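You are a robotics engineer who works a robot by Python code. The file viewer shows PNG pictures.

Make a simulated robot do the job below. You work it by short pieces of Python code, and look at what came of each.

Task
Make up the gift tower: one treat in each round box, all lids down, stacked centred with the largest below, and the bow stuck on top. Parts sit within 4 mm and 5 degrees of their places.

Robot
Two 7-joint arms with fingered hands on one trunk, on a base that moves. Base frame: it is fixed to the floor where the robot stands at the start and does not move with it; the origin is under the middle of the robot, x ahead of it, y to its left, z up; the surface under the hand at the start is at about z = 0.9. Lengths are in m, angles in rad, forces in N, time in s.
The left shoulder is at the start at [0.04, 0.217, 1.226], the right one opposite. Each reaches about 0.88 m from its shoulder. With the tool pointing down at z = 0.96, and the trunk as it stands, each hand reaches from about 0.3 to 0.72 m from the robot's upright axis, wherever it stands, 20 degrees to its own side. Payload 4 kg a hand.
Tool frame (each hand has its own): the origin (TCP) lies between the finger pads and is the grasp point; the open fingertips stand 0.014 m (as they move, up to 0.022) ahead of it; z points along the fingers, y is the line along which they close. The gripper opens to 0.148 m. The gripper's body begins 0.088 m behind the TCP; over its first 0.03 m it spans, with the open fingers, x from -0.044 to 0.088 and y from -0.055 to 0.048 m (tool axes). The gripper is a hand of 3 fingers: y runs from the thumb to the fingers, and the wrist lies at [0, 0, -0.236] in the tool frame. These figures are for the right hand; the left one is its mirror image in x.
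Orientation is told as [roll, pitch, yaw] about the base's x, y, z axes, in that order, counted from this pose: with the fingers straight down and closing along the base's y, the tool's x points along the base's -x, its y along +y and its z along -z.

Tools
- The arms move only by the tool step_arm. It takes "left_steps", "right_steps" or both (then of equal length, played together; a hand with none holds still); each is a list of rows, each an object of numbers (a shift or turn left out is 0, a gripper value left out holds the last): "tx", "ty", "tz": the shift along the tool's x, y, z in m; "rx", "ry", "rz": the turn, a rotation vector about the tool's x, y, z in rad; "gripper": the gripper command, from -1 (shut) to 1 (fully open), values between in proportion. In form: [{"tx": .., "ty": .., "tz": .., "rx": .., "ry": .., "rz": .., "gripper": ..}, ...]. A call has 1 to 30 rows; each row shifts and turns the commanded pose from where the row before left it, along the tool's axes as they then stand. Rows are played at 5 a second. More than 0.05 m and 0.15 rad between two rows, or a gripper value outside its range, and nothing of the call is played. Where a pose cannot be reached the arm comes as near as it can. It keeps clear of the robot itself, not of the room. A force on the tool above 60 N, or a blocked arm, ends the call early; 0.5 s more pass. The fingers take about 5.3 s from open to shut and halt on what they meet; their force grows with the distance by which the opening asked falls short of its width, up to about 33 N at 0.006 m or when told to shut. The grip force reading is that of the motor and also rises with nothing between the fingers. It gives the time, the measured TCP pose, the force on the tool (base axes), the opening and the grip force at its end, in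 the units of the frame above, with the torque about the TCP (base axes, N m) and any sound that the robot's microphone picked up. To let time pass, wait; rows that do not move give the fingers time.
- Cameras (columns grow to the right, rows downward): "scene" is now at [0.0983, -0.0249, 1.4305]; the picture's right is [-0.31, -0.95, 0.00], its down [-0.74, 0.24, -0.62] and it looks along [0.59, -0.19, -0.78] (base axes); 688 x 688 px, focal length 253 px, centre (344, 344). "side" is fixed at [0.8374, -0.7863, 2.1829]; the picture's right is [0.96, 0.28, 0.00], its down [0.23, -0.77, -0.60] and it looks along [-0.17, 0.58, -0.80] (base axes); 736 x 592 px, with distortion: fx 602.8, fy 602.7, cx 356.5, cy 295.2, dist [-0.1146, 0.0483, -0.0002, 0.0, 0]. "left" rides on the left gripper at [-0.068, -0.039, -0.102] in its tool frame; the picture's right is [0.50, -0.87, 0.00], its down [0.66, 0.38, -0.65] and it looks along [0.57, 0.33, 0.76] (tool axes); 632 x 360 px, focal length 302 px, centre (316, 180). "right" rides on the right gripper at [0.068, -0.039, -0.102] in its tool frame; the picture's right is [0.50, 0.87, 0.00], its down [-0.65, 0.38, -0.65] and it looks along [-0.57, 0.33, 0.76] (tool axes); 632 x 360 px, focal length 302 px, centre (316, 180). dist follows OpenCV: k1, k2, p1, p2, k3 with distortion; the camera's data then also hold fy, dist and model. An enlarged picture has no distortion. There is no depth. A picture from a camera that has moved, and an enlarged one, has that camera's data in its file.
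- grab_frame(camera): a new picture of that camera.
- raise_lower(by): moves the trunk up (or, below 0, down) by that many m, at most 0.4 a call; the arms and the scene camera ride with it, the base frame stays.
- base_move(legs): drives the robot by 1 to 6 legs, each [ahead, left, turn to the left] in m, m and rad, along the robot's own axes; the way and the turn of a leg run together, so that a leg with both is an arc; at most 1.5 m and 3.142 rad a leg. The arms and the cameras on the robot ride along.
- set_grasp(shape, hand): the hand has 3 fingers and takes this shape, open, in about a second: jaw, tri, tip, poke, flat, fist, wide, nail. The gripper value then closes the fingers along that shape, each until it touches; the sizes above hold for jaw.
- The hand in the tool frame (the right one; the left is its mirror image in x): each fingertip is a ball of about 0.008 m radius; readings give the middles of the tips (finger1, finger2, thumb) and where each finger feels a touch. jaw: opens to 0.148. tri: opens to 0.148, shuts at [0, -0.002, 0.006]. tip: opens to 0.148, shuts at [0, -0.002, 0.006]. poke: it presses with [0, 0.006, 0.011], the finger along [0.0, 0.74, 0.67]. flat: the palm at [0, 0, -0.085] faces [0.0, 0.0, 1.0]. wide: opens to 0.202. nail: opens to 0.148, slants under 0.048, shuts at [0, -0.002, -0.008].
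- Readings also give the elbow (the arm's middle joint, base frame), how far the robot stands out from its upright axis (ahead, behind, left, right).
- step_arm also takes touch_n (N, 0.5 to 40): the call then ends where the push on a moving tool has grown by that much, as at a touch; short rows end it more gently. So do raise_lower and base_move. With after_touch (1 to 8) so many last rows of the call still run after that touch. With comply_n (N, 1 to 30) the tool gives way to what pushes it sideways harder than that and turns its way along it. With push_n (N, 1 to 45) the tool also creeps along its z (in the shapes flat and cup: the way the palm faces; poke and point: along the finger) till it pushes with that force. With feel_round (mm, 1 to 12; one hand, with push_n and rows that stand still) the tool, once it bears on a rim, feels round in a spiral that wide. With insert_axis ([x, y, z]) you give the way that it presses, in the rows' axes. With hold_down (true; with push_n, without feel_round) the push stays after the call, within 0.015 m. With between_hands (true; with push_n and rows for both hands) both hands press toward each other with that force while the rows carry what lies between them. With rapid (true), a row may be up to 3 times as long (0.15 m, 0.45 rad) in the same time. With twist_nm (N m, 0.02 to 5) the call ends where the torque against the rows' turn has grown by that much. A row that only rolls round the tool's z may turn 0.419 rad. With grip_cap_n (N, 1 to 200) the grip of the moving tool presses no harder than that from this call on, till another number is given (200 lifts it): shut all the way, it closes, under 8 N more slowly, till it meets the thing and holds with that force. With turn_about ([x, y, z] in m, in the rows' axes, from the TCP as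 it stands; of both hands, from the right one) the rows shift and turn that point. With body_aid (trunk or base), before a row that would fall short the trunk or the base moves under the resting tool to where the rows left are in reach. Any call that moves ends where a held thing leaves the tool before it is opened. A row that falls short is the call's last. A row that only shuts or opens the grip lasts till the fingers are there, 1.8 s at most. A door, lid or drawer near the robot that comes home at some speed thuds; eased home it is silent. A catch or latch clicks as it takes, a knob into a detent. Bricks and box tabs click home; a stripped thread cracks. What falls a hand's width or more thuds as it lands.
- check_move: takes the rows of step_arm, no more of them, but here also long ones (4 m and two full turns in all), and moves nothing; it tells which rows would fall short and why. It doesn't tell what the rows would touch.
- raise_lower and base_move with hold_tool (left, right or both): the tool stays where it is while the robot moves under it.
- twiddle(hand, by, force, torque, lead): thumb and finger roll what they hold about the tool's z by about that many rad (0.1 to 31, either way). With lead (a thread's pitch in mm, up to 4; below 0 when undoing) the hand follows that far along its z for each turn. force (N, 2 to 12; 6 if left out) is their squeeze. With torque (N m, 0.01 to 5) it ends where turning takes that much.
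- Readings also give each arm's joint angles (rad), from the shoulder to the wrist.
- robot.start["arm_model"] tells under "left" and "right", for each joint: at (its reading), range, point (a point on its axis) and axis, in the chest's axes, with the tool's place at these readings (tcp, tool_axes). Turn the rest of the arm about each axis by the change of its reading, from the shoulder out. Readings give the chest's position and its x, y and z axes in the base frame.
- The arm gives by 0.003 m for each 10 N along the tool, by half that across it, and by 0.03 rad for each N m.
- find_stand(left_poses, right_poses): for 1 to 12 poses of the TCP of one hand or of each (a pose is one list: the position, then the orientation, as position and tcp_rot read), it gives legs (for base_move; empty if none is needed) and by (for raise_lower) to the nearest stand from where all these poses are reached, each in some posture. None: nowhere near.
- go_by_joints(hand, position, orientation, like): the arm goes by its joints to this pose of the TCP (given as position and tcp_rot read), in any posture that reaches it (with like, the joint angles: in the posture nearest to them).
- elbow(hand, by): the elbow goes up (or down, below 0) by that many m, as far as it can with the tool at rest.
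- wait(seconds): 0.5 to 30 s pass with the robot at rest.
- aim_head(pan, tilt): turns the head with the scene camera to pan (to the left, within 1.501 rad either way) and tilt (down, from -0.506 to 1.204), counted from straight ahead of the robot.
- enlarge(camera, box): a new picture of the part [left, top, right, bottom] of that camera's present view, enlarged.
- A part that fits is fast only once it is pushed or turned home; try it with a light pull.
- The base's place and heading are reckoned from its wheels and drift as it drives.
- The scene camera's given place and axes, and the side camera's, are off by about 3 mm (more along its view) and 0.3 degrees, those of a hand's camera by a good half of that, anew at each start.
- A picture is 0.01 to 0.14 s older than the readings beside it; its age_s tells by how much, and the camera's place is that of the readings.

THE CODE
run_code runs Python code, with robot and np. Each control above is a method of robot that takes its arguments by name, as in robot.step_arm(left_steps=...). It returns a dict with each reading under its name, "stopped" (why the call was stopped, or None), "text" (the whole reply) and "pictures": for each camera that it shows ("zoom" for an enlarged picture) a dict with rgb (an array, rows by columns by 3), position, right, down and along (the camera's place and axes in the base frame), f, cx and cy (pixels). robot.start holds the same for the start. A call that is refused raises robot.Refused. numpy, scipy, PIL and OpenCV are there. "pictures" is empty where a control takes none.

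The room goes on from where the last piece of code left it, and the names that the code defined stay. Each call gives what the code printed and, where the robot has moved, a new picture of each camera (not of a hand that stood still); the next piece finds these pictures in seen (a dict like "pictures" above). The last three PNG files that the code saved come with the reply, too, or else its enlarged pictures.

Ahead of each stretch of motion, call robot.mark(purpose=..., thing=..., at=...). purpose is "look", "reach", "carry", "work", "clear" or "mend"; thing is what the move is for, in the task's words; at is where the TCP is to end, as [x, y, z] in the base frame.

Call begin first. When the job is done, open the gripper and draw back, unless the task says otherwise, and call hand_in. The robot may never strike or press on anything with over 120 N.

Request:
begin()

```text
The code runs in /workdir/runs/start0.
t: 0.0
left_position: [0.4448, 0.0873, 1.1632]
left_tcp_rot: [-0.003, 0.002, 0.0]
left_wrist_force: [-0.2, 0.1, -0.2]
left_torque: [-0.01, 0.0, 0.01]
left_gripper_width: 0.1478
left_gripper_force: 0.0
left_shape: jaw
left_fingertips: [[-0.0714, 0.0409, 0.0055], [0.0706, 0.041, 0.0056], [0.0009, -0.0816, 0.0058]]
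left_joint angles: [1.962, 0.461, -1.538, 1.794, -1.894, 2.084, -0.915]
left_elbow: [0.3524, 0.3536, 1.3568]
right_position: [0.3693, -0.2623, 1.0751]
right_tcp_rot: [0.001, 0.003, 0.0]
right_wrist_force: [0.4, -0.5, 0.2]
right_torque: [-0.01, -0.04, 0.03]
right_gripper_width: 0.1481
right_gripper_force: 0.1
right_shape: jaw
right_fingertips: [[0.0714, 0.0409, 0.0063], [-0.0707, 0.0402, 0.0065], [0.0, -0.0824, 0.006]]
right_joint angles: [1.541, 0.998, -1.194, 2.26, -2.231, 2.347, 1.986]
right_elbow: [0.2621, -0.5074, 1.2331]
trunk travel left (down, up): [-0.397, 0.109]
robot x, y, heading: [0.0012, -0.0035, 0.003]
stands out: [0.539, 0.276, 0.41, 0.58]
chest position: [0.005, -0.0022, 1.2267]
chest axes: [[1.0, 0.0, -0.0042], [0.0, 1.0, 0.0009], [0.0042, -0.0009, 1.0]]
head pan, tilt: [-0.316, 0.892]
at 0 s; pictures: scene, right, left, side
```

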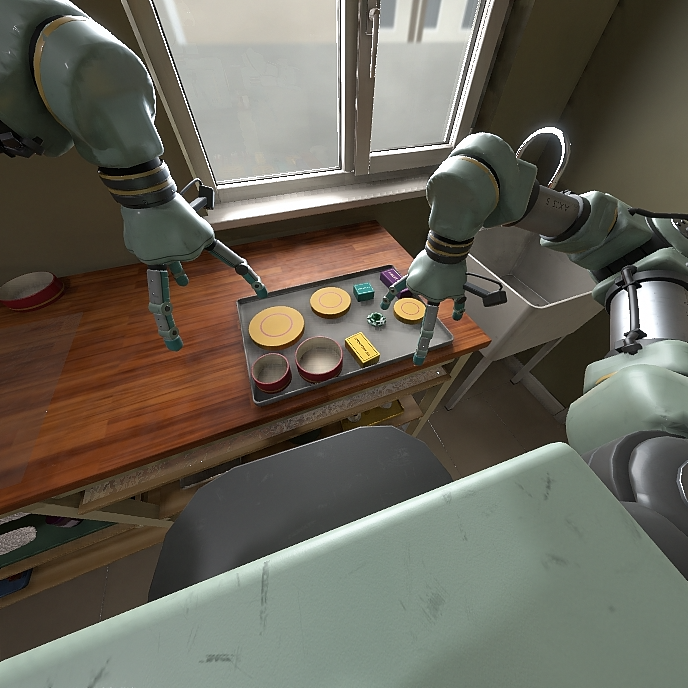

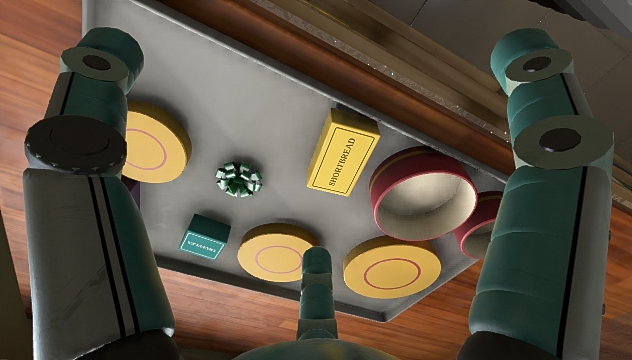

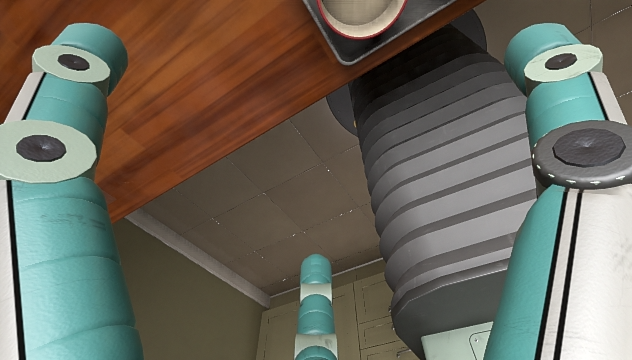

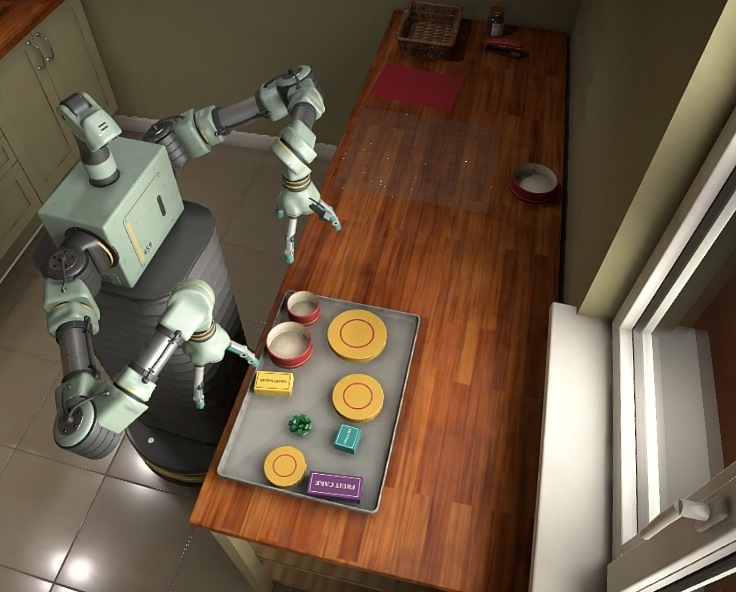

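```python
from PIL import Image
import cv2, json
print(robot.start.keys())
for k,v in robot.start['pictures'].items():
    print(k,{a:(b if a!='rgb' else b.shape) for a,b in v.items()})
print(robot.start['arm_model'])
def save(p,name):
    Image.fromarray(p['rgb']).save(name)
r=robot.enlarge(camera='side',box=[200,270,440,530]); zs=r['pictures']['zoom']; save(zs,'zs.png'); print({a:(b if a!='rgb' else b.shape) for a,b in zs.items()})
r=robot.enlarge(camera='scene',box=[225,220,465,420]); zc=r['pictures']['zoom']; save(zc,'zc.png'); print({a:(b if a!='rgb' else b.shape) for a,b in zc.items()})
r=robot.enlarge(camera='side',box=[320,0,600,240]); zs2=r['pictures']['zoom']; save(zs2,'zs2.png')
print(r['text'])
```

```text
dict_keys(['stopped', 'text', 't', 'left_position', 'left_tcp_rot', 'left_wrist_force', 'left_torque', 'left_gripper_width', 'left_gripper_force', 'left_shape', 'left_fingertips', 'left_joint angles', 'left_elbow', 'right_position', 'right_tcp_rot', 'right_wrist_force', 'right_torque', 'right_gripper_width', 'right_gripper_force', 'right_shape', 'right_fingertips', 'right_joint angles', 'right_elbow', 'trunk travel left (down, up)', 'robot x, y, heading', 'stands out', 'chest position', 'chest axes', 'head pan, tilt', 'pictures', 'arm_model'])
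scene {'position': array([ 0.0983, -0.0249,  1.4305]), 'right': array([-3.108e-01, -9.505e-01,  5.000e-04]), 'down': array([-0.7423,  0.2424, -0.6247]), 'along': array([ 0.5936, -0.1945, -0.7809]), 'f': 253.3, 'cx': 344.0, 'cy': 344.0, 'age_s': 0.098, 'rgb': (688, 688, 3)}
right {'position': array([ 0.3009, -0.3023,  1.1784]), 'right': array([-5.010e-01,  8.655e-01,  7.000e-04]), 'down': array([0.6556, 0.379 , 0.6531]), 'along': array([ 0.565 ,  0.3276, -0.7573]), 'f': 301.8, 'cx': 316.0, 'cy': 180.0, 'age_s': 0.104, 'rgb': (360, 632, 3)}
left {'position': array([0.5116, 0.0506, 1.2657]), 'right': array([-4.995e-01, -8.663e-01,  4.000e-04]), 'down': array([-0.6553,  0.3781,  0.6539]), 'along': array([-0.5667,  0.3264, -0.7565]), 'f': 301.8, 'cx': 316.0, 'cy': 180.0, 'age_s': 0.113, 'rgb': (360, 632, 3)}
side {'position': array([ 0.8374, -0.7863,  2.1829]), 'right': array([0.9588, 0.2842, 0.    ]), 'down': array([ 0.2272, -0.7665, -0.6007]), 'along': array([-0.1707,  0.5759, -0.7995]), 'f': 602.8, 'cx': 356.5, 'cy': 295.2, 'fy': 602.7, 'dist': array([-0.1146,  0.0483, -0.0002,  0.    ,  0.    ]), 'model': 'radial', 'age_s': 0.113, 'rgb': (592, 736, 3)}
{'left': {'at': [1.96123, 0.46042, -1.53729, 1.79437, -1.89316, 2.0848, -0.91508], 'range': [[-1.15192, 2.96706], [-0.40143, 2.56563], [-2.56563, 2.56563], [0.03491, 2.51327], [-2.86234, 2.86234], [-2.86234, 2.86234], [-3.00197, 3.00197]], 'point': [[0.0348, 0.1475, 0.0008], [0.0348, 0.2177, 0.0008], [0.1254, 0.2664, 0.0385], [0.3488, 0.3531, 0.1325], [0.3938, 0.2738, 0.1547], [0.4323, 0.0903, 0.1776], [0.4327, 0.0903, 0.1226]], 'axis': [[0.0, -1.0, 0.0009], [-0.3844, 0.0008, 0.9232], [-0.8271, -0.4446, -0.344], [0.3979, -0.0308, -0.9169], [-0.2037, 0.9715, -0.121], [0.5237, 0.6873, 0.5033], [-0.0074, 0.0011, 1.0]], 'slides':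 [False, False, False, False, False, False, False], 'tcp': [0.434, 0.0901, -0.0581], 'tool_axes': [[-1.0, -0.0008, -0.0074], [-0.0008, 1.0, -0.0011], [0.0074, -0.0011, -1.0]]}, 'right': {'at': [1.54095, 0.99815, -1.19398, 2.26055, -2.22966, 2.3466, 1.98706], 'range': [[-1.15192, 2.96706], [-0.40143, 2.56563], [-2.56563, 2.56563], [0.03491, 2.51327], [-2.86234, 2.86234], [-2.86234, 2.86234], [-3.00197, 3.00197]], 'point': [[0.0348, -0.1453, 0.0011], [0.0348, -0.2155, 0.0012], [0.0941, -0.3076, -0.0003], [0.2564, -0.5073, 0.0068], [0.3077, -0.435, 0.0377], [0.3578, -0.2605, 0.0899], [0.3582, -0.2606, 0.0349]], 'axis': [[0.0, -1.0, 0.0009], [-0.0255, -0.0009, -0.9997], [0.5416, -0.8405, -0.0131], [-0.2854, -0.1985, 0.9376], [0.2653, 0.9237, 0.2763], [-0.3466, 0.7915, -0.5033], [0.0075, -0.0007, -1.0]], 'slides': [False, False, False, False, False, False, False], 'tcp': [0.3595, -0.2607, -0.1458], 'tool_axes': [[-1.0, -0.0003, -0.0075], [-0.0003, 1.0, -0.0007], [0.0075, -0.0007, -1.0]]}}
{'position': array([ 0.8374, -0.7863,  2.1829]), 'right': array([0.9588, 0.2842, 0.    ]), 'down': array([ 0.2272, -0.7665, -0.6007]), 'along': array([-0.1707,  0.5759, -0.7995]), 'f': 1334.0, 'cx': 451.2, 'cy': 56.1, 'age_s': 0.113, 'rgb': (589, 736, 3)}
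{'position': array([ 0.0983, -0.0249,  1.4305]), 'right': array([-3.108e-01, -9.505e-01,  5.000e-04]), 'down': array([-0.7423,  0.2424, -0.6247]), 'along': array([ 0.5936, -0.1945, -0.7809]), 'f': 726.1, 'cx': 341.1, 'cy': 412.8, 'age_s': 0.098, 'rgb': (688, 688, 3)}
2.33 times; it has an f, cx and cy of its own
at 0 s; pictures: zs.png, zc.png, zs2.png
```

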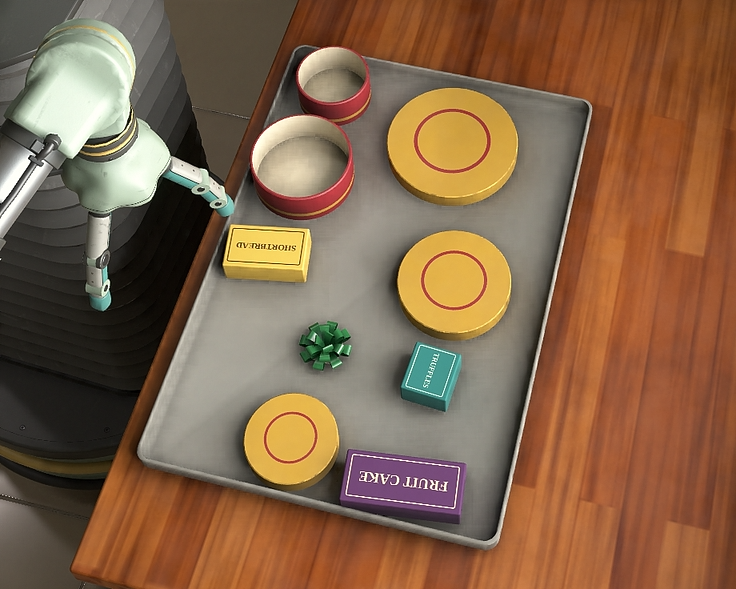

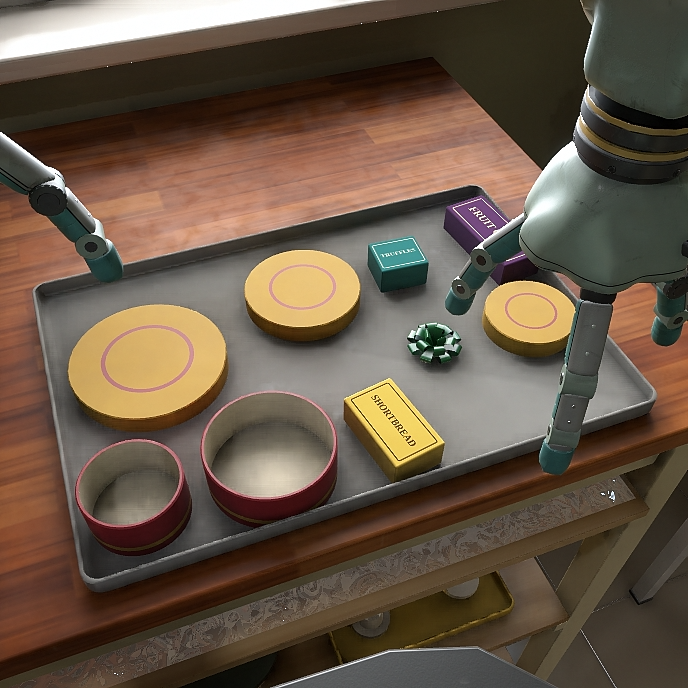

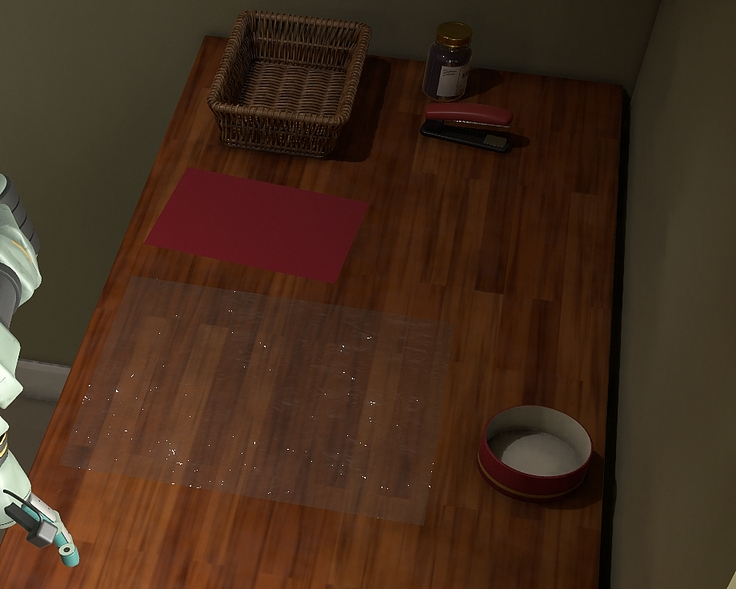

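```python
def ray(p,u,v):
    d=np.array(p['along'])+np.array(p['right'])*(u-p['cx'])/p['f']+np.array(p['down'])*(v-p['cy'])/p.get('fy',p['f'])
    return np.array(p['position']),d/np.linalg.norm(d)
def onz(p,u,v,z):
    o,d=ray(p,u,v); return o+d*(z-o[2])/d[2]
def proj(p,X):
    X=np.asarray(X,float)-np.array(p['position'])
    z=X@np.array(p['along'])
    return np.stack([p['cx']+p['f']*(X@np.array(p['right']))/z,p['cy']+p.get('fy',p['f'])*(X@np.array(p['down']))/z],-1)
def tri(*obs):
    A=np.zeros((3,3));b=np.zeros(3);R=[]
    for p,u,v in obs:
        o,d=ray(p,u,v);M=np.eye(3)-np.outer(d,d);A+=M;b+=M@o;R.append((o,M))
    X=np.linalg.solve(A,b)
    return X,[np.linalg.norm(M@(X-o)) for o,M in R]
def zoom(cam,box,name=None):
    p=robot.enlarge(camera=cam,box=[int(b) for b in box])['pictures']['zoom']
    if name: save(p,name)
    return p
np.set_printoptions(precision=4,suppress=True)
for n,a,b in [('L lid',(452,141),(147,357)),('M lid',(454,280),(302,287)),('S lid',(290,438),(531,311)),('S box',(333,75),(131,482)),('M box',(301,157),(269,444)),('short',(267,246),(393,420)),('truf',(432,368),(398,253)),('bow',(325,342),(434,340))]:
    print(n,tri((zs,*a),(zc,*b)))
S1=zoom('side',[255,280,395,390],'s1.png')
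S2=zoom('side',[245,360,395,510],'s2.png')
S3=zoom('side',[480,140,590,228],'s3.png')
```

```text
L lid (array([0.6037, 0.0039, 0.9262]), [np.float64(0.0007314144780985431), np.float64(0.000731414478098439)])
M lid (array([ 0.6543, -0.1627,  0.9257]), [np.float64(0.0017850196530874406), np.float64(0.0017850196530875193)])
S lid (array([ 0.5492, -0.371 ,  0.9253]), [np.float64(0.0022551139737932695), np.float64(0.0022551139737930887)])
S box (array([0.4511, 0.0363, 0.9485]), [np.float64(0.0020234717526886378), np.float64(0.002023471752688446)])
M box (array([ 0.4542, -0.0773,  0.9471]), [np.float64(0.00173713497512509), np.float64(0.0017371349751250944)])
short (array([ 0.4545, -0.1863,  0.9362]), [np.float64(0.0026718259502475977), np.float64(0.0026718259502476103)])
truf (array([ 0.6617, -0.2694,  0.9382]), [np.float64(0.003300157103708959), np.float64(0.0033001571037088065)])
bow (array([ 0.5466, -0.265 ,  0.9202]), [np.float64(0.0025060427394501266), np.float64(0.0025060427394500515)])
at 0 s; pictures: s1.png, s2.png, s3.png
```

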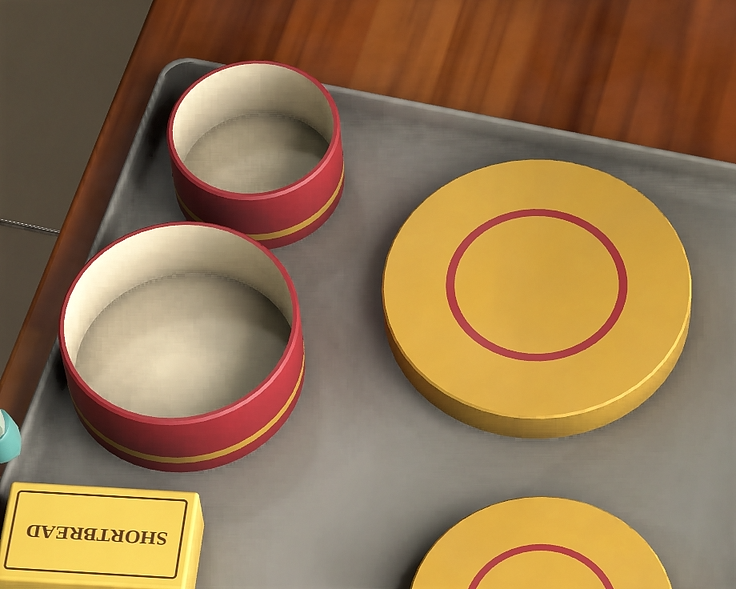

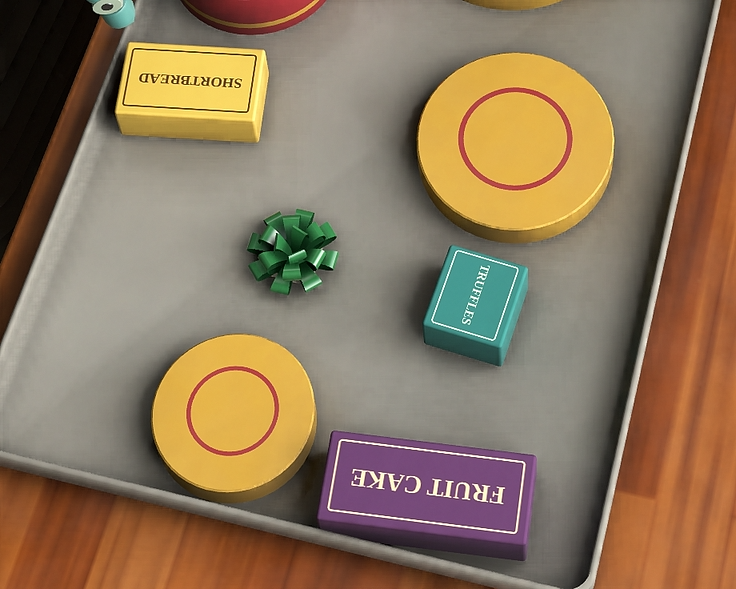

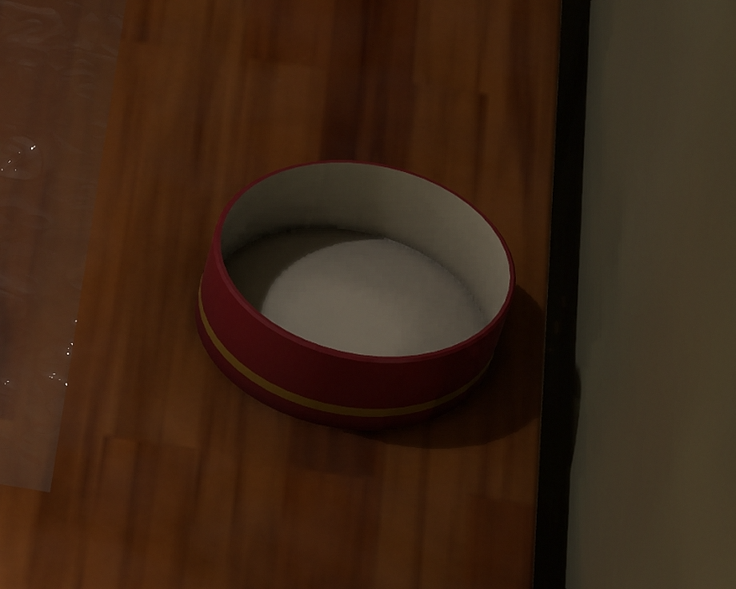

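```python
C1=zoom('scene',[240,290,355,405],'c1.png')
C2=zoom('scene',[305,255,435,385],'c2.png')
C3=zoom('scene',[0,235,115,350],'c3.png')
```

```text
at 0 s; pictures: c1.png, c2.png, c3.png
```

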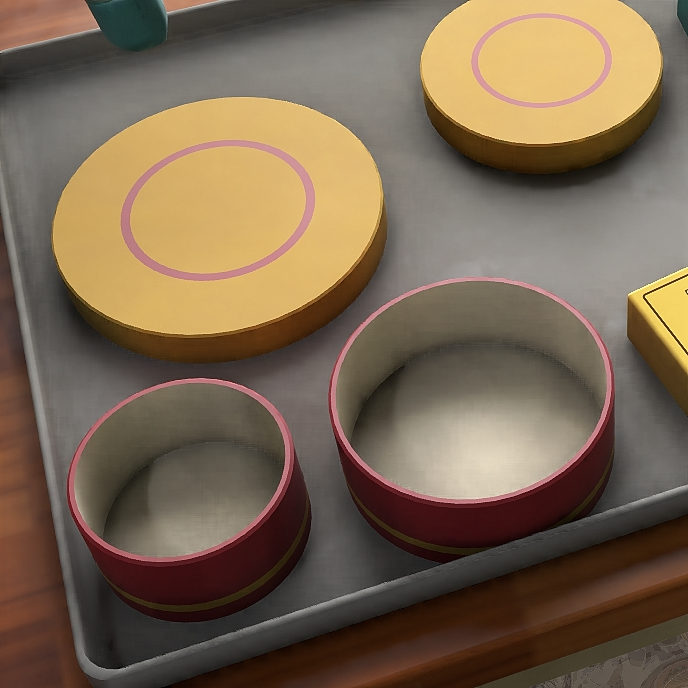

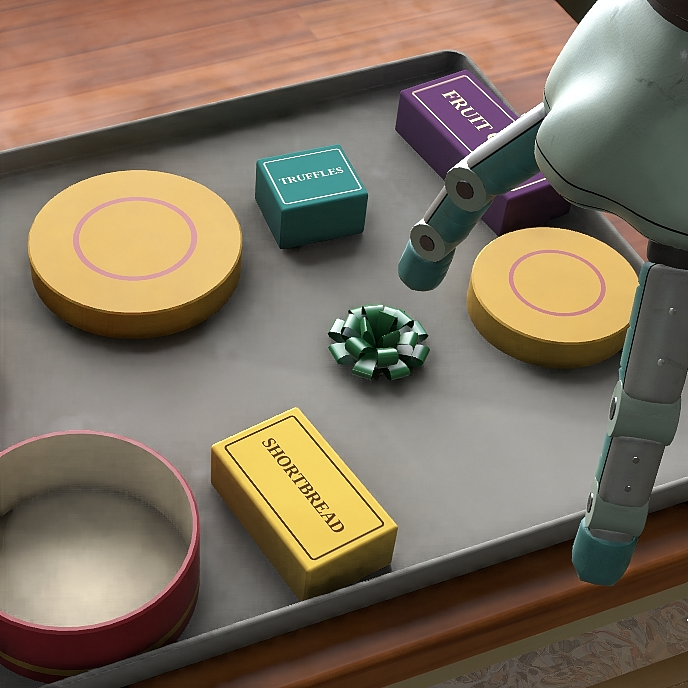

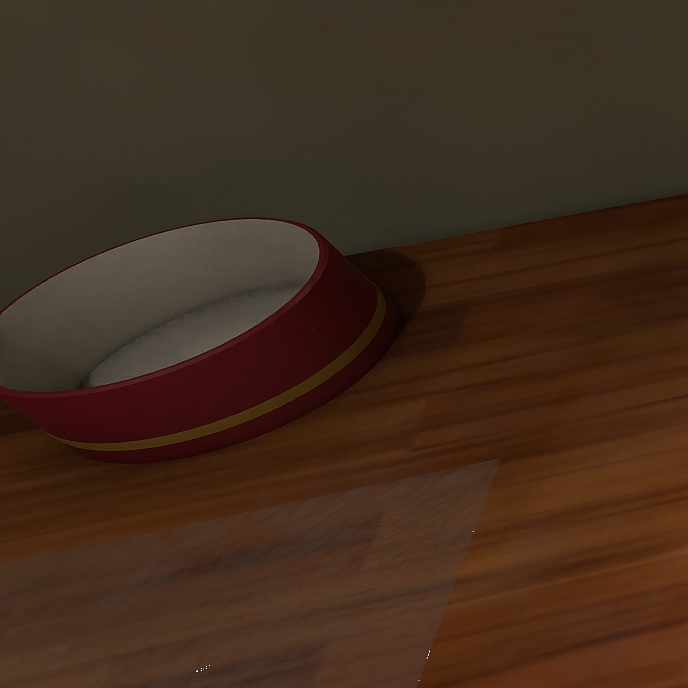

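```python
from scipy.ndimage import map_coordinates, gaussian_filter1d
from scipy.optimize import least_squares
from scipy.spatial.transform import Rotation as Rot
def samp(p,uv):
    im=p['rgb'].astype(float)
    return np.stack([map_coordinates(im[...,c],[uv[...,1]-0.5,uv[...,0]-0.5],order=1,mode='constant',cval=np.nan) for c in range(3)],-1)
def circ(c,r,th):
    return np.stack([c[0]+r*np.cos(th),c[1]+r*np.sin(th),c[2]+0*th*r],-1)
def redness(I):  # red vs yellow/white
    return (I[...,0]-I[...,1])/(I[...,0]+I[...,1]+20)
def feat(p,c,r,mode,w=0.005,ths=None):
    if ths is None: ths=np.linspace(0,2*np.pi,120,endpoint=False)
    rr=np.linspace(r-w,r+w,101); out=[]
    for t in ths:
        uv=proj(p,circ(c,rr,t)); I=samp(p,uv)
        if np.isnan(I).any(): continue
        if mode=='inner':   # white -> red going outward
            s=gaussian_filter1d(I[:,0]-I[:,1],2,order=1); k=np.argmax(s); q=s[k]
        elif mode=='ring':
            s=(I[:,2]-I[:,1]); s=gaussian_filter1d(s,3); s=s-np.percentile(s,20); q=s.max()
            wgt=np.clip(s-0.5*q,0,None); k=(wgt*np.arange(101)).sum()/max(wgt.sum(),1e-9)
        elif mode=='yband':
            s=(I[:,1]-I[:,2]); s=gaussian_filter1d(s,3); s=s-np.percentile(s,20); q=s.max()
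            wgt=np.clip(s-0.5*q,0,None); k=(wgt*np.arange(101)).sum()/max(wgt.sum(),1e-9)
        else:
            s=np.linalg.norm(gaussian_filter1d(I,2,order=1,axis=0),axis=1); k=np.argmax(s); q=s[k]
        if k<3 or k>97: continue
        out.append(proj(p,circ(c,np.interp(k,np.arange(101),rr),np.array(t))))
    return np.array(out)
def backz(p,uv,z):
    d=np.array(p['along'])+np.outer((uv[:,0]-p['cx'])/p['f'],p['right'])+np.outer((uv[:,1]-p['cy'])/p['f'],p['down'])
    o=np.array(p['position']); return o+d*((z-o[2])/d[:,2])[:,None]
def fit1(p,c,r,mode,ws=(0.008,0.004,0.003),ths=None,fixr=False):
    c=np.array(c,float)
    for w in ws:
        uv=feat(p,c,r,mode,w,ths)
        if fixr:
            f=lambda x:np.linalg.norm(backz(p,uv,x[2])[:,:2]-x[:2],axis=1)-r
            s=least_squares(f,c,loss='cauchy',f_scale=0.0003); c=s.x
        else:
            P=backz(p,uv,c[2])
            f=lambda x:np.linalg.norm(P[:,:2]-x[:2],axis=1)-x[2]
            s=least_squares(f,[c[0],c[1],r],loss='cauchy',f_scale=0.0003); c[:2]=s.x[:2]; r=s.x[2]
    return c,r,np.median(abs(s.fun)),len(uv)
items={'Llid':((0.6037,0.0039,0.926),0.039,'ring',S1,C1),'Mlid':((0.6543,-0.1627,0.926),0.032,'ring',S2,C2),'Slid':((0.5492,-0.371,0.926),0.024,'ring',S2,C2),
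'Sbox':((0.4511,0.0363,0.948),0.038,'inner',S1,C1),'Mbox':((0.4542,-0.0773,0.948),0.051,'inner',S1,C1)}
Lb,_=tri((S3,365,258),(C3,160,305)); print(Lb,_)
items['Lbox']=(Lb,0.065,'inner',S3,C3)
meas={}
for n,(c,r,m,a,b) in items.items():
    fa=fit1(a,c,r,m,ws=(0.012,0.006,0.004)); fb=fit1(b,c,r,m,ws=(0.012,0.006,0.004))
    X=tri((a,*proj(a,fa[0])),(b,*proj(b,fb[0])))
    meas[n]=(fa,fb,X)
    print(n,fa,fb,X)
```

```text
[0.9693 0.686  0.9485] [np.float64(0.0005025654218921543), np.float64(0.0005025654218920366)]
Llid (array([0.6039, 0.0057, 0.926 ]), np.float64(0.041178833628538136), np.float64(2.5455534337172347e-05), 120) (array([0.6025, 0.0028, 0.926 ]), np.float64(0.041460077450744634), np.float64(6.153613221281107e-05), 120) (array([0.6035, 0.004 , 0.9261]), [np.float64(0.0014376907895134949), np.float64(0.0014376907895137148)])
Mlid (array([ 0.6551, -0.1608,  0.926 ]), np.float64(0.0329382018827028), np.float64(1.7790767875548036e-05), 120) (array([ 0.6532, -0.1646,  0.926 ]), np.float64(0.03311792948702873), np.float64(6.063814645589083e-05), 120) (array([ 0.6543, -0.1631,  0.9265]), [np.float64(0.001995954323931017), np.float64(0.001995954323930859)])
Slid (array([ 0.5511, -0.3686,  0.926 ]), np.float64(0.02468475470862153), np.float64(1.467557799140519e-05), 120) (array([ 0.5474, -0.3724,  0.926 ]), np.float64(0.024763077574236902), np.float64(3.8357248604172986e-05), 120) (array([ 0.5494, -0.3707,  0.9259]), [np.float64(0.0026217321294680126), np.float64(0.002621732129468099)])
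Sbox (array([0.4506, 0.0395, 0.948 ]), np.float64(0.038948453005341645), np.float64(7.14261396208421e-05), 120) (array([0.4509, 0.0357, 0.948 ]), np.float64(0.03930649822073695), np.float64(5.02234614507685e-05), 120) (array([0.4507, 0.0367, 0.9497]), [np.float64(0.0014272098677778021), np.float64(0.0014272098677778962)])
Mbox (array([ 0.4544, -0.0743,  0.948 ]), np.float64(0.052938940141940775), np.float64(8.282748919385616e-05), 120) (array([ 0.4542, -0.079 ,  0.948 ]), np.float64(0.053389938472917974), np.float64(6.677753004165343e-05), 120) (array([ 0.4542, -0.0773,  0.95  ]), [np.float64(0.001891546495216568), np.float64(0.001891546495216451)])
Lbox (array([0.9692, 0.6871, 0.9485]), np.float64(0.06688639427071036), np.float64(0.00010255531254008132), 120) (array([0.9735, 0.6899, 0.9485]), np.float64(0.06777967437376997), np.float64(0.00015694612105050104), 96) (array([0.969 , 0.6857, 0.9505]), [np.float64(0.0007319326283847079), np.float64(0.0007319326283849035)])
at 0 s; pictures: none, as the robot has not moved
```

```python
R1=zoom('right',[100,90,420,290],'r1.png')
R2=zoom('right',[280,100,530,320],'r2.png')
C4=zoom('scene',[120,200,280,360],'c4.png')
for n,pts,z in [('short',[(124,42),(266,49),(260,119),(115,112)],0.936),('truf',[(452,245),(528,266),(503,346),(424,323)],0.938),('fruit',[(332,431),(537,455),(528,544),(318,512)],0.936)]:
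    P=np.array([onz(S2,u,v,z) for u,v in pts]); print(n,P.mean(0),[round(np.linalg.norm(P[i]-P[(i+1)%4]),4) for i in range(4)],[round(np.degrees(np.arctan2(*(P[(i+1)%4]-P[i])[1::-1])),1) for i in range(4)])
for n,r in [('Llid',0.074),('Mlid',0.06),('Slid',0.046)]:
    a=items[n][3]; c=meas[n][0][0]
    uv=feat(a,c,r,'edge',0.005,np.linspace(0.6,2.8,40)); print(n,np.median(np.linalg.norm(backz(a,uv,c[2])[:,:2]-c[:2],axis=1)))
for n,r in [('Lbox',0.0705),('Mbox',0.0565),('Sbox',0.0425)]:
    a=items[n][3]; c=meas[n][0][0]
    uv=feat(a,c,r,'edge',0.0025,np.linspace(0.6,2.8,40)); print(n,np.median(np.linalg.norm(backz(a,uv,c[2])[:,:2]-c[:2],axis=1)))
print('counter', onz(zs,72,568,0.9),onz(zs,297,0,0.9),onz(zs2,205,37,0.9),onz(zs2,622,85,0.9),onz(zs2,598,588,0.9))
print('tray',[onz(zs,u,v,0.915) for u,v in [(297,44),(593,100),(497,550),(135,460)]])
print('film',[onz(zs2,u,v,0.9) for u,v in [(135,275),(455,322),(423,525),(62,463)]])
```

```text
short [ 0.4557 -0.1843  0.936 ] [np.float64(0.0881), np.float64(0.0482), np.float64(0.0881), np.float64(0.0484)] [np.float64(13.3), np.float64(-74.2), np.float64(-166.6), np.float64(105.8)]
truf [ 0.6638 -0.2686  0.938 ] [np.float64(0.046), np.float64(0.0505), np.float64(0.047), np.float64(0.0502)] [np.float64(0.0), np.float64(-90.0), np.float64(179.6), np.float64(88.9)]
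fruit [ 0.6706 -0.3809  0.936 ] [np.float64(0.1142), np.float64(0.0489), np.float64(0.115), np.float64(0.0453)] [np.float64(9.7), np.float64(-79.6), np.float64(-172.1), np.float64(99.5)]
Llid 0.07270781950789301
Mlid 0.058749103423360094
Slid 0.04485566806333126
Lbox 0.06880040624618158
Mbox 0.05486445704072032
Sbox 0.04090857083104468
counter [ 0.3939 -0.536   0.9   ] [0.3551 0.1669 0.9   ] [0.2834 1.6475 0.9   ] [1.013  1.6941 0.9   ] [1.0742 0.4967 0.9   ]
tray [array([0.3846, 0.0919, 0.915 ]), array([0.7425, 0.1127, 0.915 ]), array([ 0.7708, -0.4118,  0.915 ]), array([ 0.4121, -0.4291,  0.915 ])]
film [array([0.3562, 0.9397, 0.9   ]), array([0.831 , 0.9642, 0.9   ]), array([0.8514, 0.543 , 0.9   ]), array([0.3761, 0.5212, 0.9   ])]
at 0 s; pictures: r1.png, r2.png, c4.png
```

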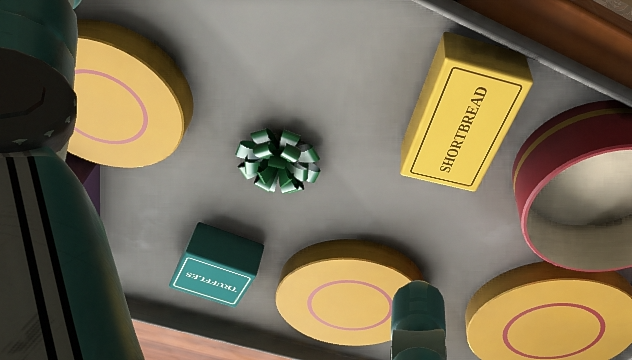

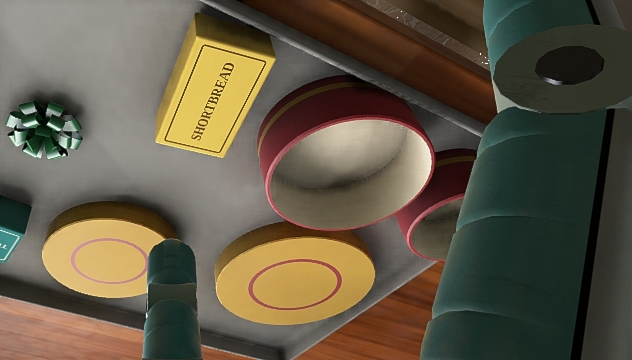

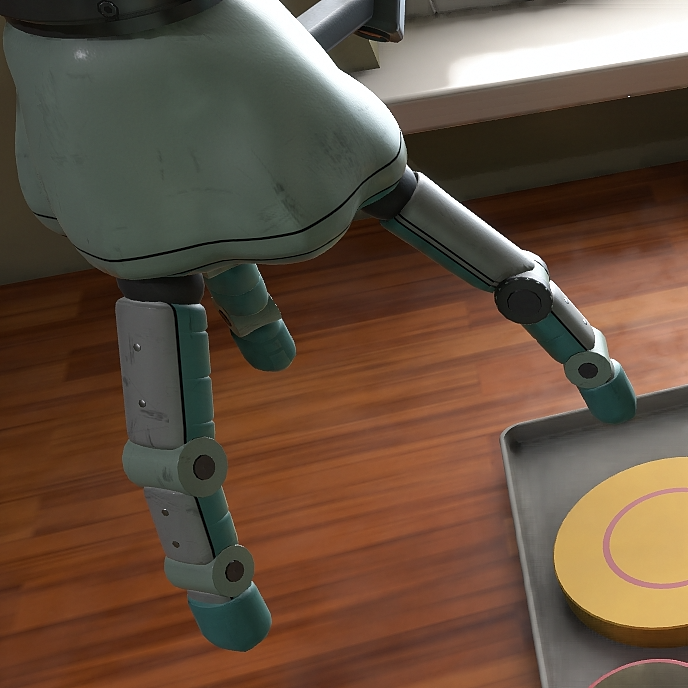

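```python
B1=zoom('side',[20,170,340,510],'b1.png')
B2=zoom('scene',[0,330,480,688],'b2.png')
sc=robot.start['pictures']['scene']
for z in (0.7,0.8,0.9):
    print(z,[onz(sc,u,v,z)[:2].round(3).tolist() for u,v in [(148,598),(158,550),(175,515),(205,482),(260,458),(340,432),(385,426),(420,442),(452,480)]])
print(robot.base_move.__doc__)
print([m for m in dir(robot) if not m.startswith('_')])
```

```text
0.7 [[0.145, 0.382], [0.222, 0.372], [0.28, 0.341], [0.333, 0.274], [0.348, 0.133], [0.348, -0.095], [0.323, -0.225], [0.251, -0.301], [0.139, -0.332]]
0.8 [[0.138, 0.326], [0.205, 0.318], [0.255, 0.291], [0.301, 0.233], [0.314, 0.112], [0.314, -0.085], [0.293, -0.198], [0.23, -0.263], [0.134, -0.29]]
0.9 [[0.132, 0.271], [0.188, 0.263], [0.231, 0.241], [0.268, 0.192], [0.279, 0.09], [0.279, -0.076], [0.262, -0.171], [0.209, -0.225], [0.128, -0.248]]
None
['Refused', 'start']
at 0 s; pictures: b1.png, b2.png
```

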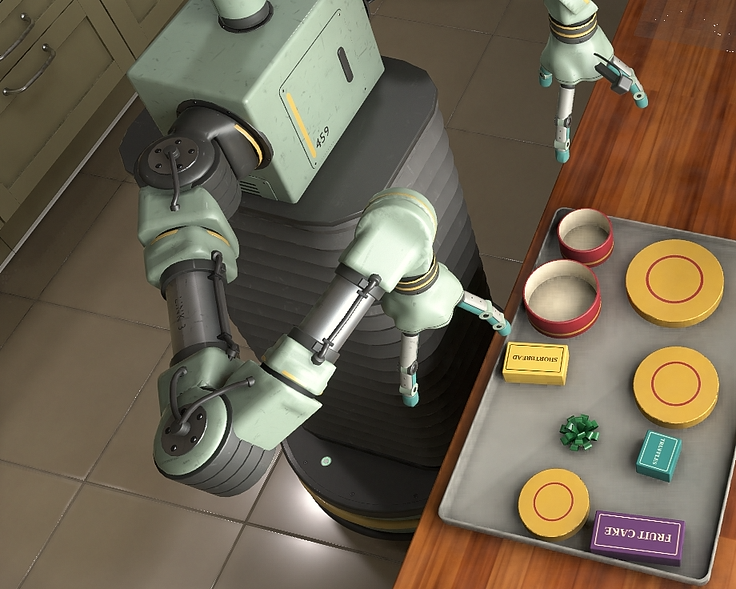

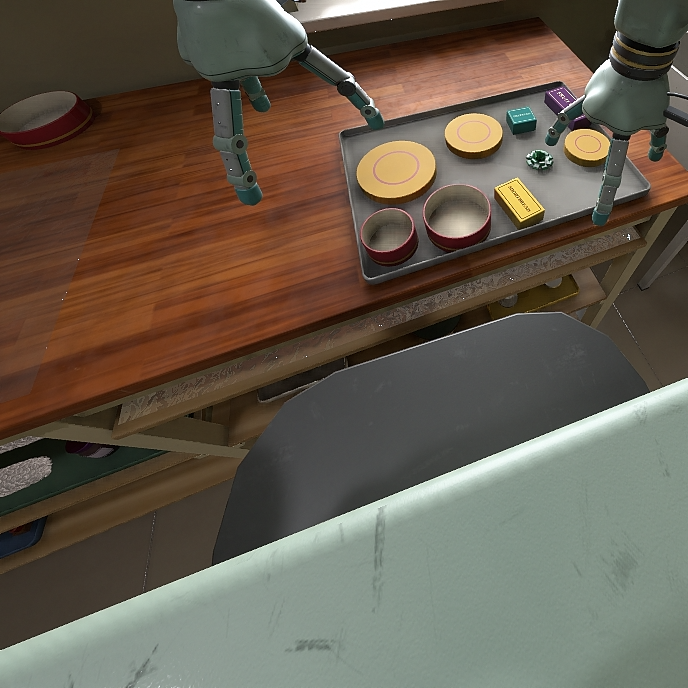

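```python
for z in (0.9,0.95,1.0,1.05):
    print(z,[onz(B1,u,v,z)[:2].round(3).tolist() for u,v in [(385,58),(415,65),(433,80),(439,100),(420,135),(400,165),(345,218),(315,222),(270,212),(120,150),(135,115)]], onz(sc,300,445,z)[:2])
for z in (0.1,0.2,0.3):
    print(z,[onz(B1,u,v,z)[:2].round(3).tolist() for u,v in [(283,440),(300,475),(340,500),(385,513),(420,510)]])
R0=np.diag([-1.,1,-1])
def rpy2R(rpy): return Rot.from_euler('xyz',rpy).as_matrix()@R0
def R2rpy(R): return Rot.from_matrix(R@R0.T).as_euler('xyz')
for lean in (0,15,30,45,60):
    r=robot.find_stand(left_poses=[[0.95,0.62,0.93,0,-np.radians(lean),0]])
    print(lean,r['text'])
```

```text
0.9 [[-0.042, 0.332], [0.018, 0.331], [0.065, 0.306], [0.096, 0.264], [0.099, 0.18], [0.096, 0.109], [0.06, -0.016], [0.018, -0.037], [-0.061, -0.04], [-0.371, 0.005], [-0.395, 0.081]] [0.2794 0.0097]
0.95 [[-0.008, 0.289], [0.05, 0.288], [0.095, 0.263], [0.125, 0.223], [0.128, 0.142], [0.125, 0.074], [0.091, -0.046], [0.05, -0.066], [-0.026, -0.069], [-0.324, -0.026], [-0.347, 0.048]] [0.2623 0.0065]
1.0 [[0.027, 0.245], [0.082, 0.244], [0.126, 0.221], [0.154, 0.182], [0.157, 0.104], [0.154, 0.039], [0.121, -0.076], [0.082, -0.096], [0.009, -0.098], [-0.277, -0.057], [-0.299, 0.014]] [0.2452 0.0032]
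1.05 [[0.061, 0.202], [0.114, 0.201], [0.156, 0.178], [0.183, 0.141], [0.186, 0.067], [0.183, 0.005], [0.151, -0.106], [0.114, -0.125], [0.044, -0.127], [-0.23, -0.087], [-0.251, -0.02]] [ 0.2282 -0.0001]
0.1 [[-0.264, -0.133], [-0.187, -0.195], [-0.077, -0.221], [0.029, -0.22], [0.097, -0.193]]
0.2 [[-0.211, -0.164], [-0.138, -0.224], [-0.033, -0.248], [0.067, -0.247], [0.133, -0.221]]
0.3 [[-0.159, -0.196], [-0.089, -0.252], [0.011, -0.275], [0.106, -0.274], [0.168, -0.25]]
0 legs: None
by: None
15 legs: None
by: None
30 legs: None
by: None
45 legs: [[0.0, 0.45, 0.0], [0.0, 0.0, -1.047]]
by: -0.1
60 legs: [[0.0, 0.45, 0.0], [0.0, 0.0, -1.047]]
by: -0.1
at 0 s; pictures: scene, side
```

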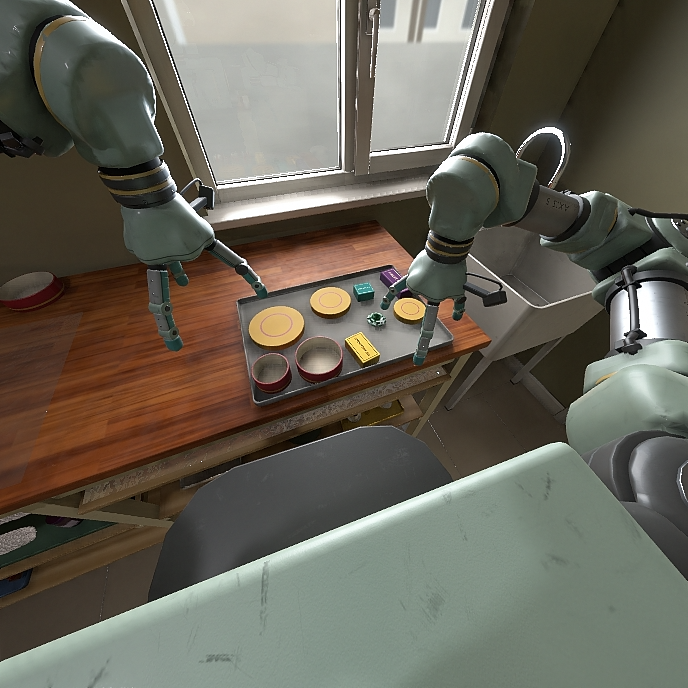

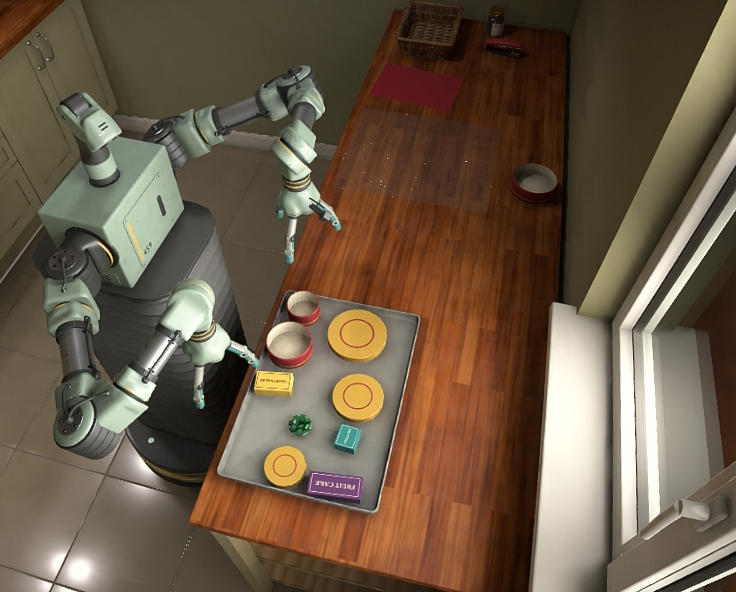

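```python
AM=robot.start['arm_model']
def fk(hand,q,pts=False):
    m=AM[hand]; R=np.eye(3); t=np.zeros(3); P=[]
    for i in range(7):
        a=np.array(m['axis'][i]); a/=np.linalg.norm(a); p=np.array(m['point'][i])
        P.append(R@p+t)
        Ri=Rot.from_rotvec(a*(q[i]-m['at'][i])).as_matrix()
        t=R@(p-Ri@p)+t; R=R@Ri
    Rt=Rot.from_matrix(np.array(m['tool_axes']).T).as_matrix()
    out=(R@np.array(m['tcp'])+t, R@Rt)
    return out+(np.array(P),) if pts else out
def Rz(a): return Rot.from_euler('z',a).as_matrix()
def ik(hand,p,R,stand,q0,w=0.01):
    x,y,h,dz=stand; Rc=Rz(h); pc=np.array([x,y,1.2267+dz])+Rc@np.array([0.004,0.001,0])
    pl=Rc.T@(np.array(p)-pc); Rl=Rc.T@R
    lo,hi=np.array(AM[hand]['range']).T; q0=np.clip(q0,lo+0.06,hi-0.06)
    def f(q):
        a,b=fk(hand,q); return np.r_[a-pl,0.3*Rot.from_matrix(b@Rl.T).as_rotvec(),w*(q-q0)]
    s=least_squares(f,q0,bounds=(lo+0.05,hi-0.05))
    return s.x,np.linalg.norm(s.fun[:3]),np.linalg.norm(s.fun[3:6])/0.3
for h in ('left','right'):
    q=np.array(robot.start[h+'_joint angles']); a,b,P=fk(h,q,True)
    print(h,np.array(robot.start['chest axes']).T@a+robot.start['chest position'],robot.start[h+'_position'])
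    for e in (0.04,0.3,0.5,0.7):
        q[3]=e; P=fk(h,q,True)[2]; print(e,np.linalg.norm(P[5]-P[1]))
# how far does the controller itself reach, straight ahead with a lean?
def rows_between(p0,Ra,p1,Rb,n,g=None):
    rv=Rot.from_matrix(Ra.T@Rb).as_rotvec(); rows=[]; p=np.array(p0,float); R=Ra
    for i in range(1,n+1):
        pn=np.array(p0)+(np.array(p1)-np.array(p0))*i/n; Rn=Ra@Rot.from_rotvec(rv*i/n).as_matrix()
        d=R.T@(pn-p); w=Rot.from_matrix(R.T@Rn).as_rotvec()
        rows.append(dict(zip(('tx','ty','tz','rx','ry','rz'),map(float,np.r_[d,w])))); p,R=pn,Rn
    return rows
pL=np.array(robot.start['left_position']); RL=rpy2R(robot.start['left_tcp_rot'])
for x in (0.80,0.83,0.85):
    r=robot.check_move(left_steps=rows_between(pL,RL,[x,0.217,1.03],rpy2R([0,-np.pi/4,0]),12)); print(x,r['text'])
```

```text
left [0.4393 0.0882 1.167 ] [0.4448, 0.0873, 1.1632]
0.04 0.6440590581195483
0.3 0.6448877557351705
0.5 0.6382491343580305
0.7 0.6253550613996237
right [ 0.3642 -0.2629  1.0792] [0.3693, -0.2623, 1.0751]
0.04 0.6441279985478156
0.3 0.6449491546162844
0.5 0.6383039005735694
0.7 0.6254025446743499
0.8 every row is in reach
left fingertips at the last pose, as now bent (base frame): [[0.852, 0.26, 1.078], [0.752, 0.26, 0.978], [0.802, 0.137, 1.028]]
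0.83 every row is in reach
left fingertips at the last pose, as now bent (base frame): [[0.882, 0.26, 1.078], [0.782, 0.26, 0.978], [0.832, 0.137, 1.028]]
0.85 every row is in reach
left fingertips at the last pose, as now bent (base frame): [[0.902, 0.26, 1.078], [0.802, 0.26, 0.978], [0.852, 0.137, 1.028]]
at 0 s; pictures: scene, side
```

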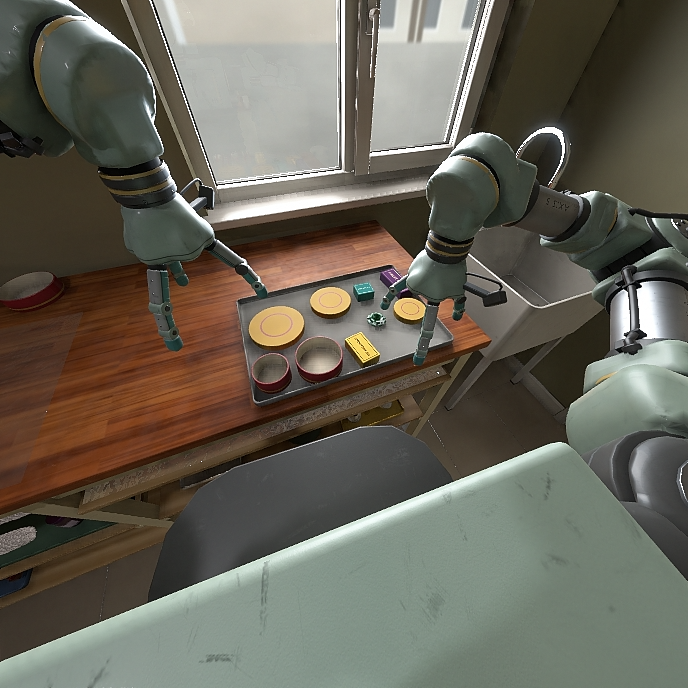

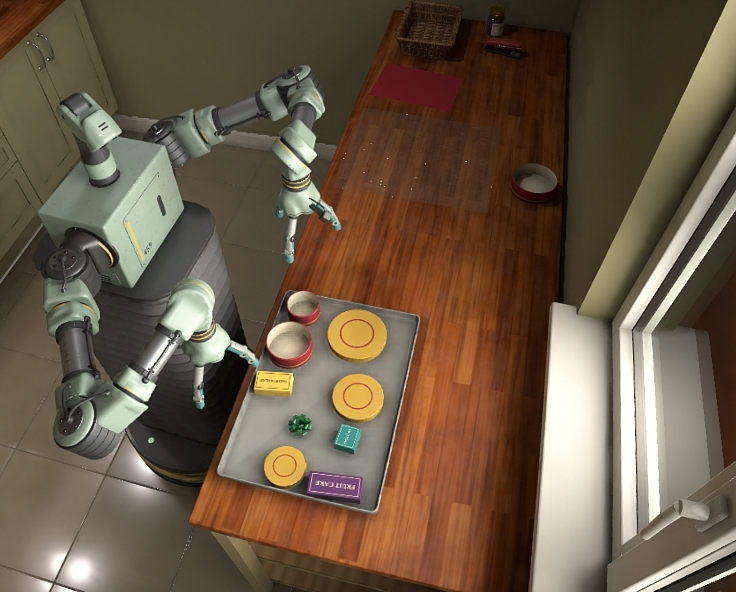

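```python
def rawproj(cam,X):
    p=robot.grab_frame(camera=cam)['pictures'][cam]
    X=np.asarray(X,float)-p['position']; z=X@p['along']; x=X@p['right']/z; y=X@p['down']/z
    if 'dist' in p:
        r2=x*x+y*y; k=1+p['dist'][0]*r2+p['dist'][1]*r2*r2; x*=k; y*=k
    return p['cx']+p['f']*x,p['cy']+p['f']*y,z,p
def zoomat(cam,X,size,name=None):
    u,v,z,p=rawproj(cam,X); H,W=p['rgb'].shape[:2]
    hh=min(max(size*p['f']/z/2,H/16),H/2); hw=hh*W/H
    u=np.clip(u,hw,W-hw); v=np.clip(v,hh,H-hh)
    return zoom(cam,[round(u-hw),round(v-hh),round(u+hw),round(v+hh)],name)
def sheet(ims,name,h=460):
    ims=[i['rgb'] if isinstance(i,dict) else i for i in ims]
    Image.fromarray(np.hstack([cv2.resize(i,(int(i.shape[1]*h/i.shape[0]),h),interpolation=cv2.INTER_AREA if i.shape[0]>h else cv2.INTER_CUBIC) for i in ims])).save(name)
def draw(p,polys,col=(0,255,255),im=None):
    im=np.ascontiguousarray(p['rgb'].copy()) if im is None else im
    for P in polys:
        cv2.polylines(im,[np.round((proj(p,P)-0.5)*16).astype(np.int32)],False,col,1,cv2.LINE_AA,4)
    return im
TH=np.linspace(0,2*np.pi,73)
def cub(c,yaw,L,W,z0):
    R=Rz(yaw); top=np.array([c+R@np.array([a*L/2,b*W/2,0]) for a,b in [(1,1),(-1,1),(-1,-1),(1,-1),(1,1)]]); bot=top.copy(); bot[:,2]=z0
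    return [top,bot]+[np.array([top[i],bot[i]]) for i in range(4)]
Z0={}
for n,X,cams in [('short',(0.4545,-0.186,0.92),('scene','side','right')),('truf',(0.662,-0.269,0.92),('scene','side','right')),('bow',(0.5466,-0.265,0.915),('scene','side','right')),('fruit',(0.67,-0.382,0.92),('scene','side'))]:
    Z0[n]={c:zoomat(c,X,0.14 if n in('short','fruit') else 0.10) for c in cams}
for n in ('short','truf','bow'): sheet(list(Z0[n].values()),n+'.png')
```

```text
at 0 s; pictures: short.png, truf.png, bow.png
```

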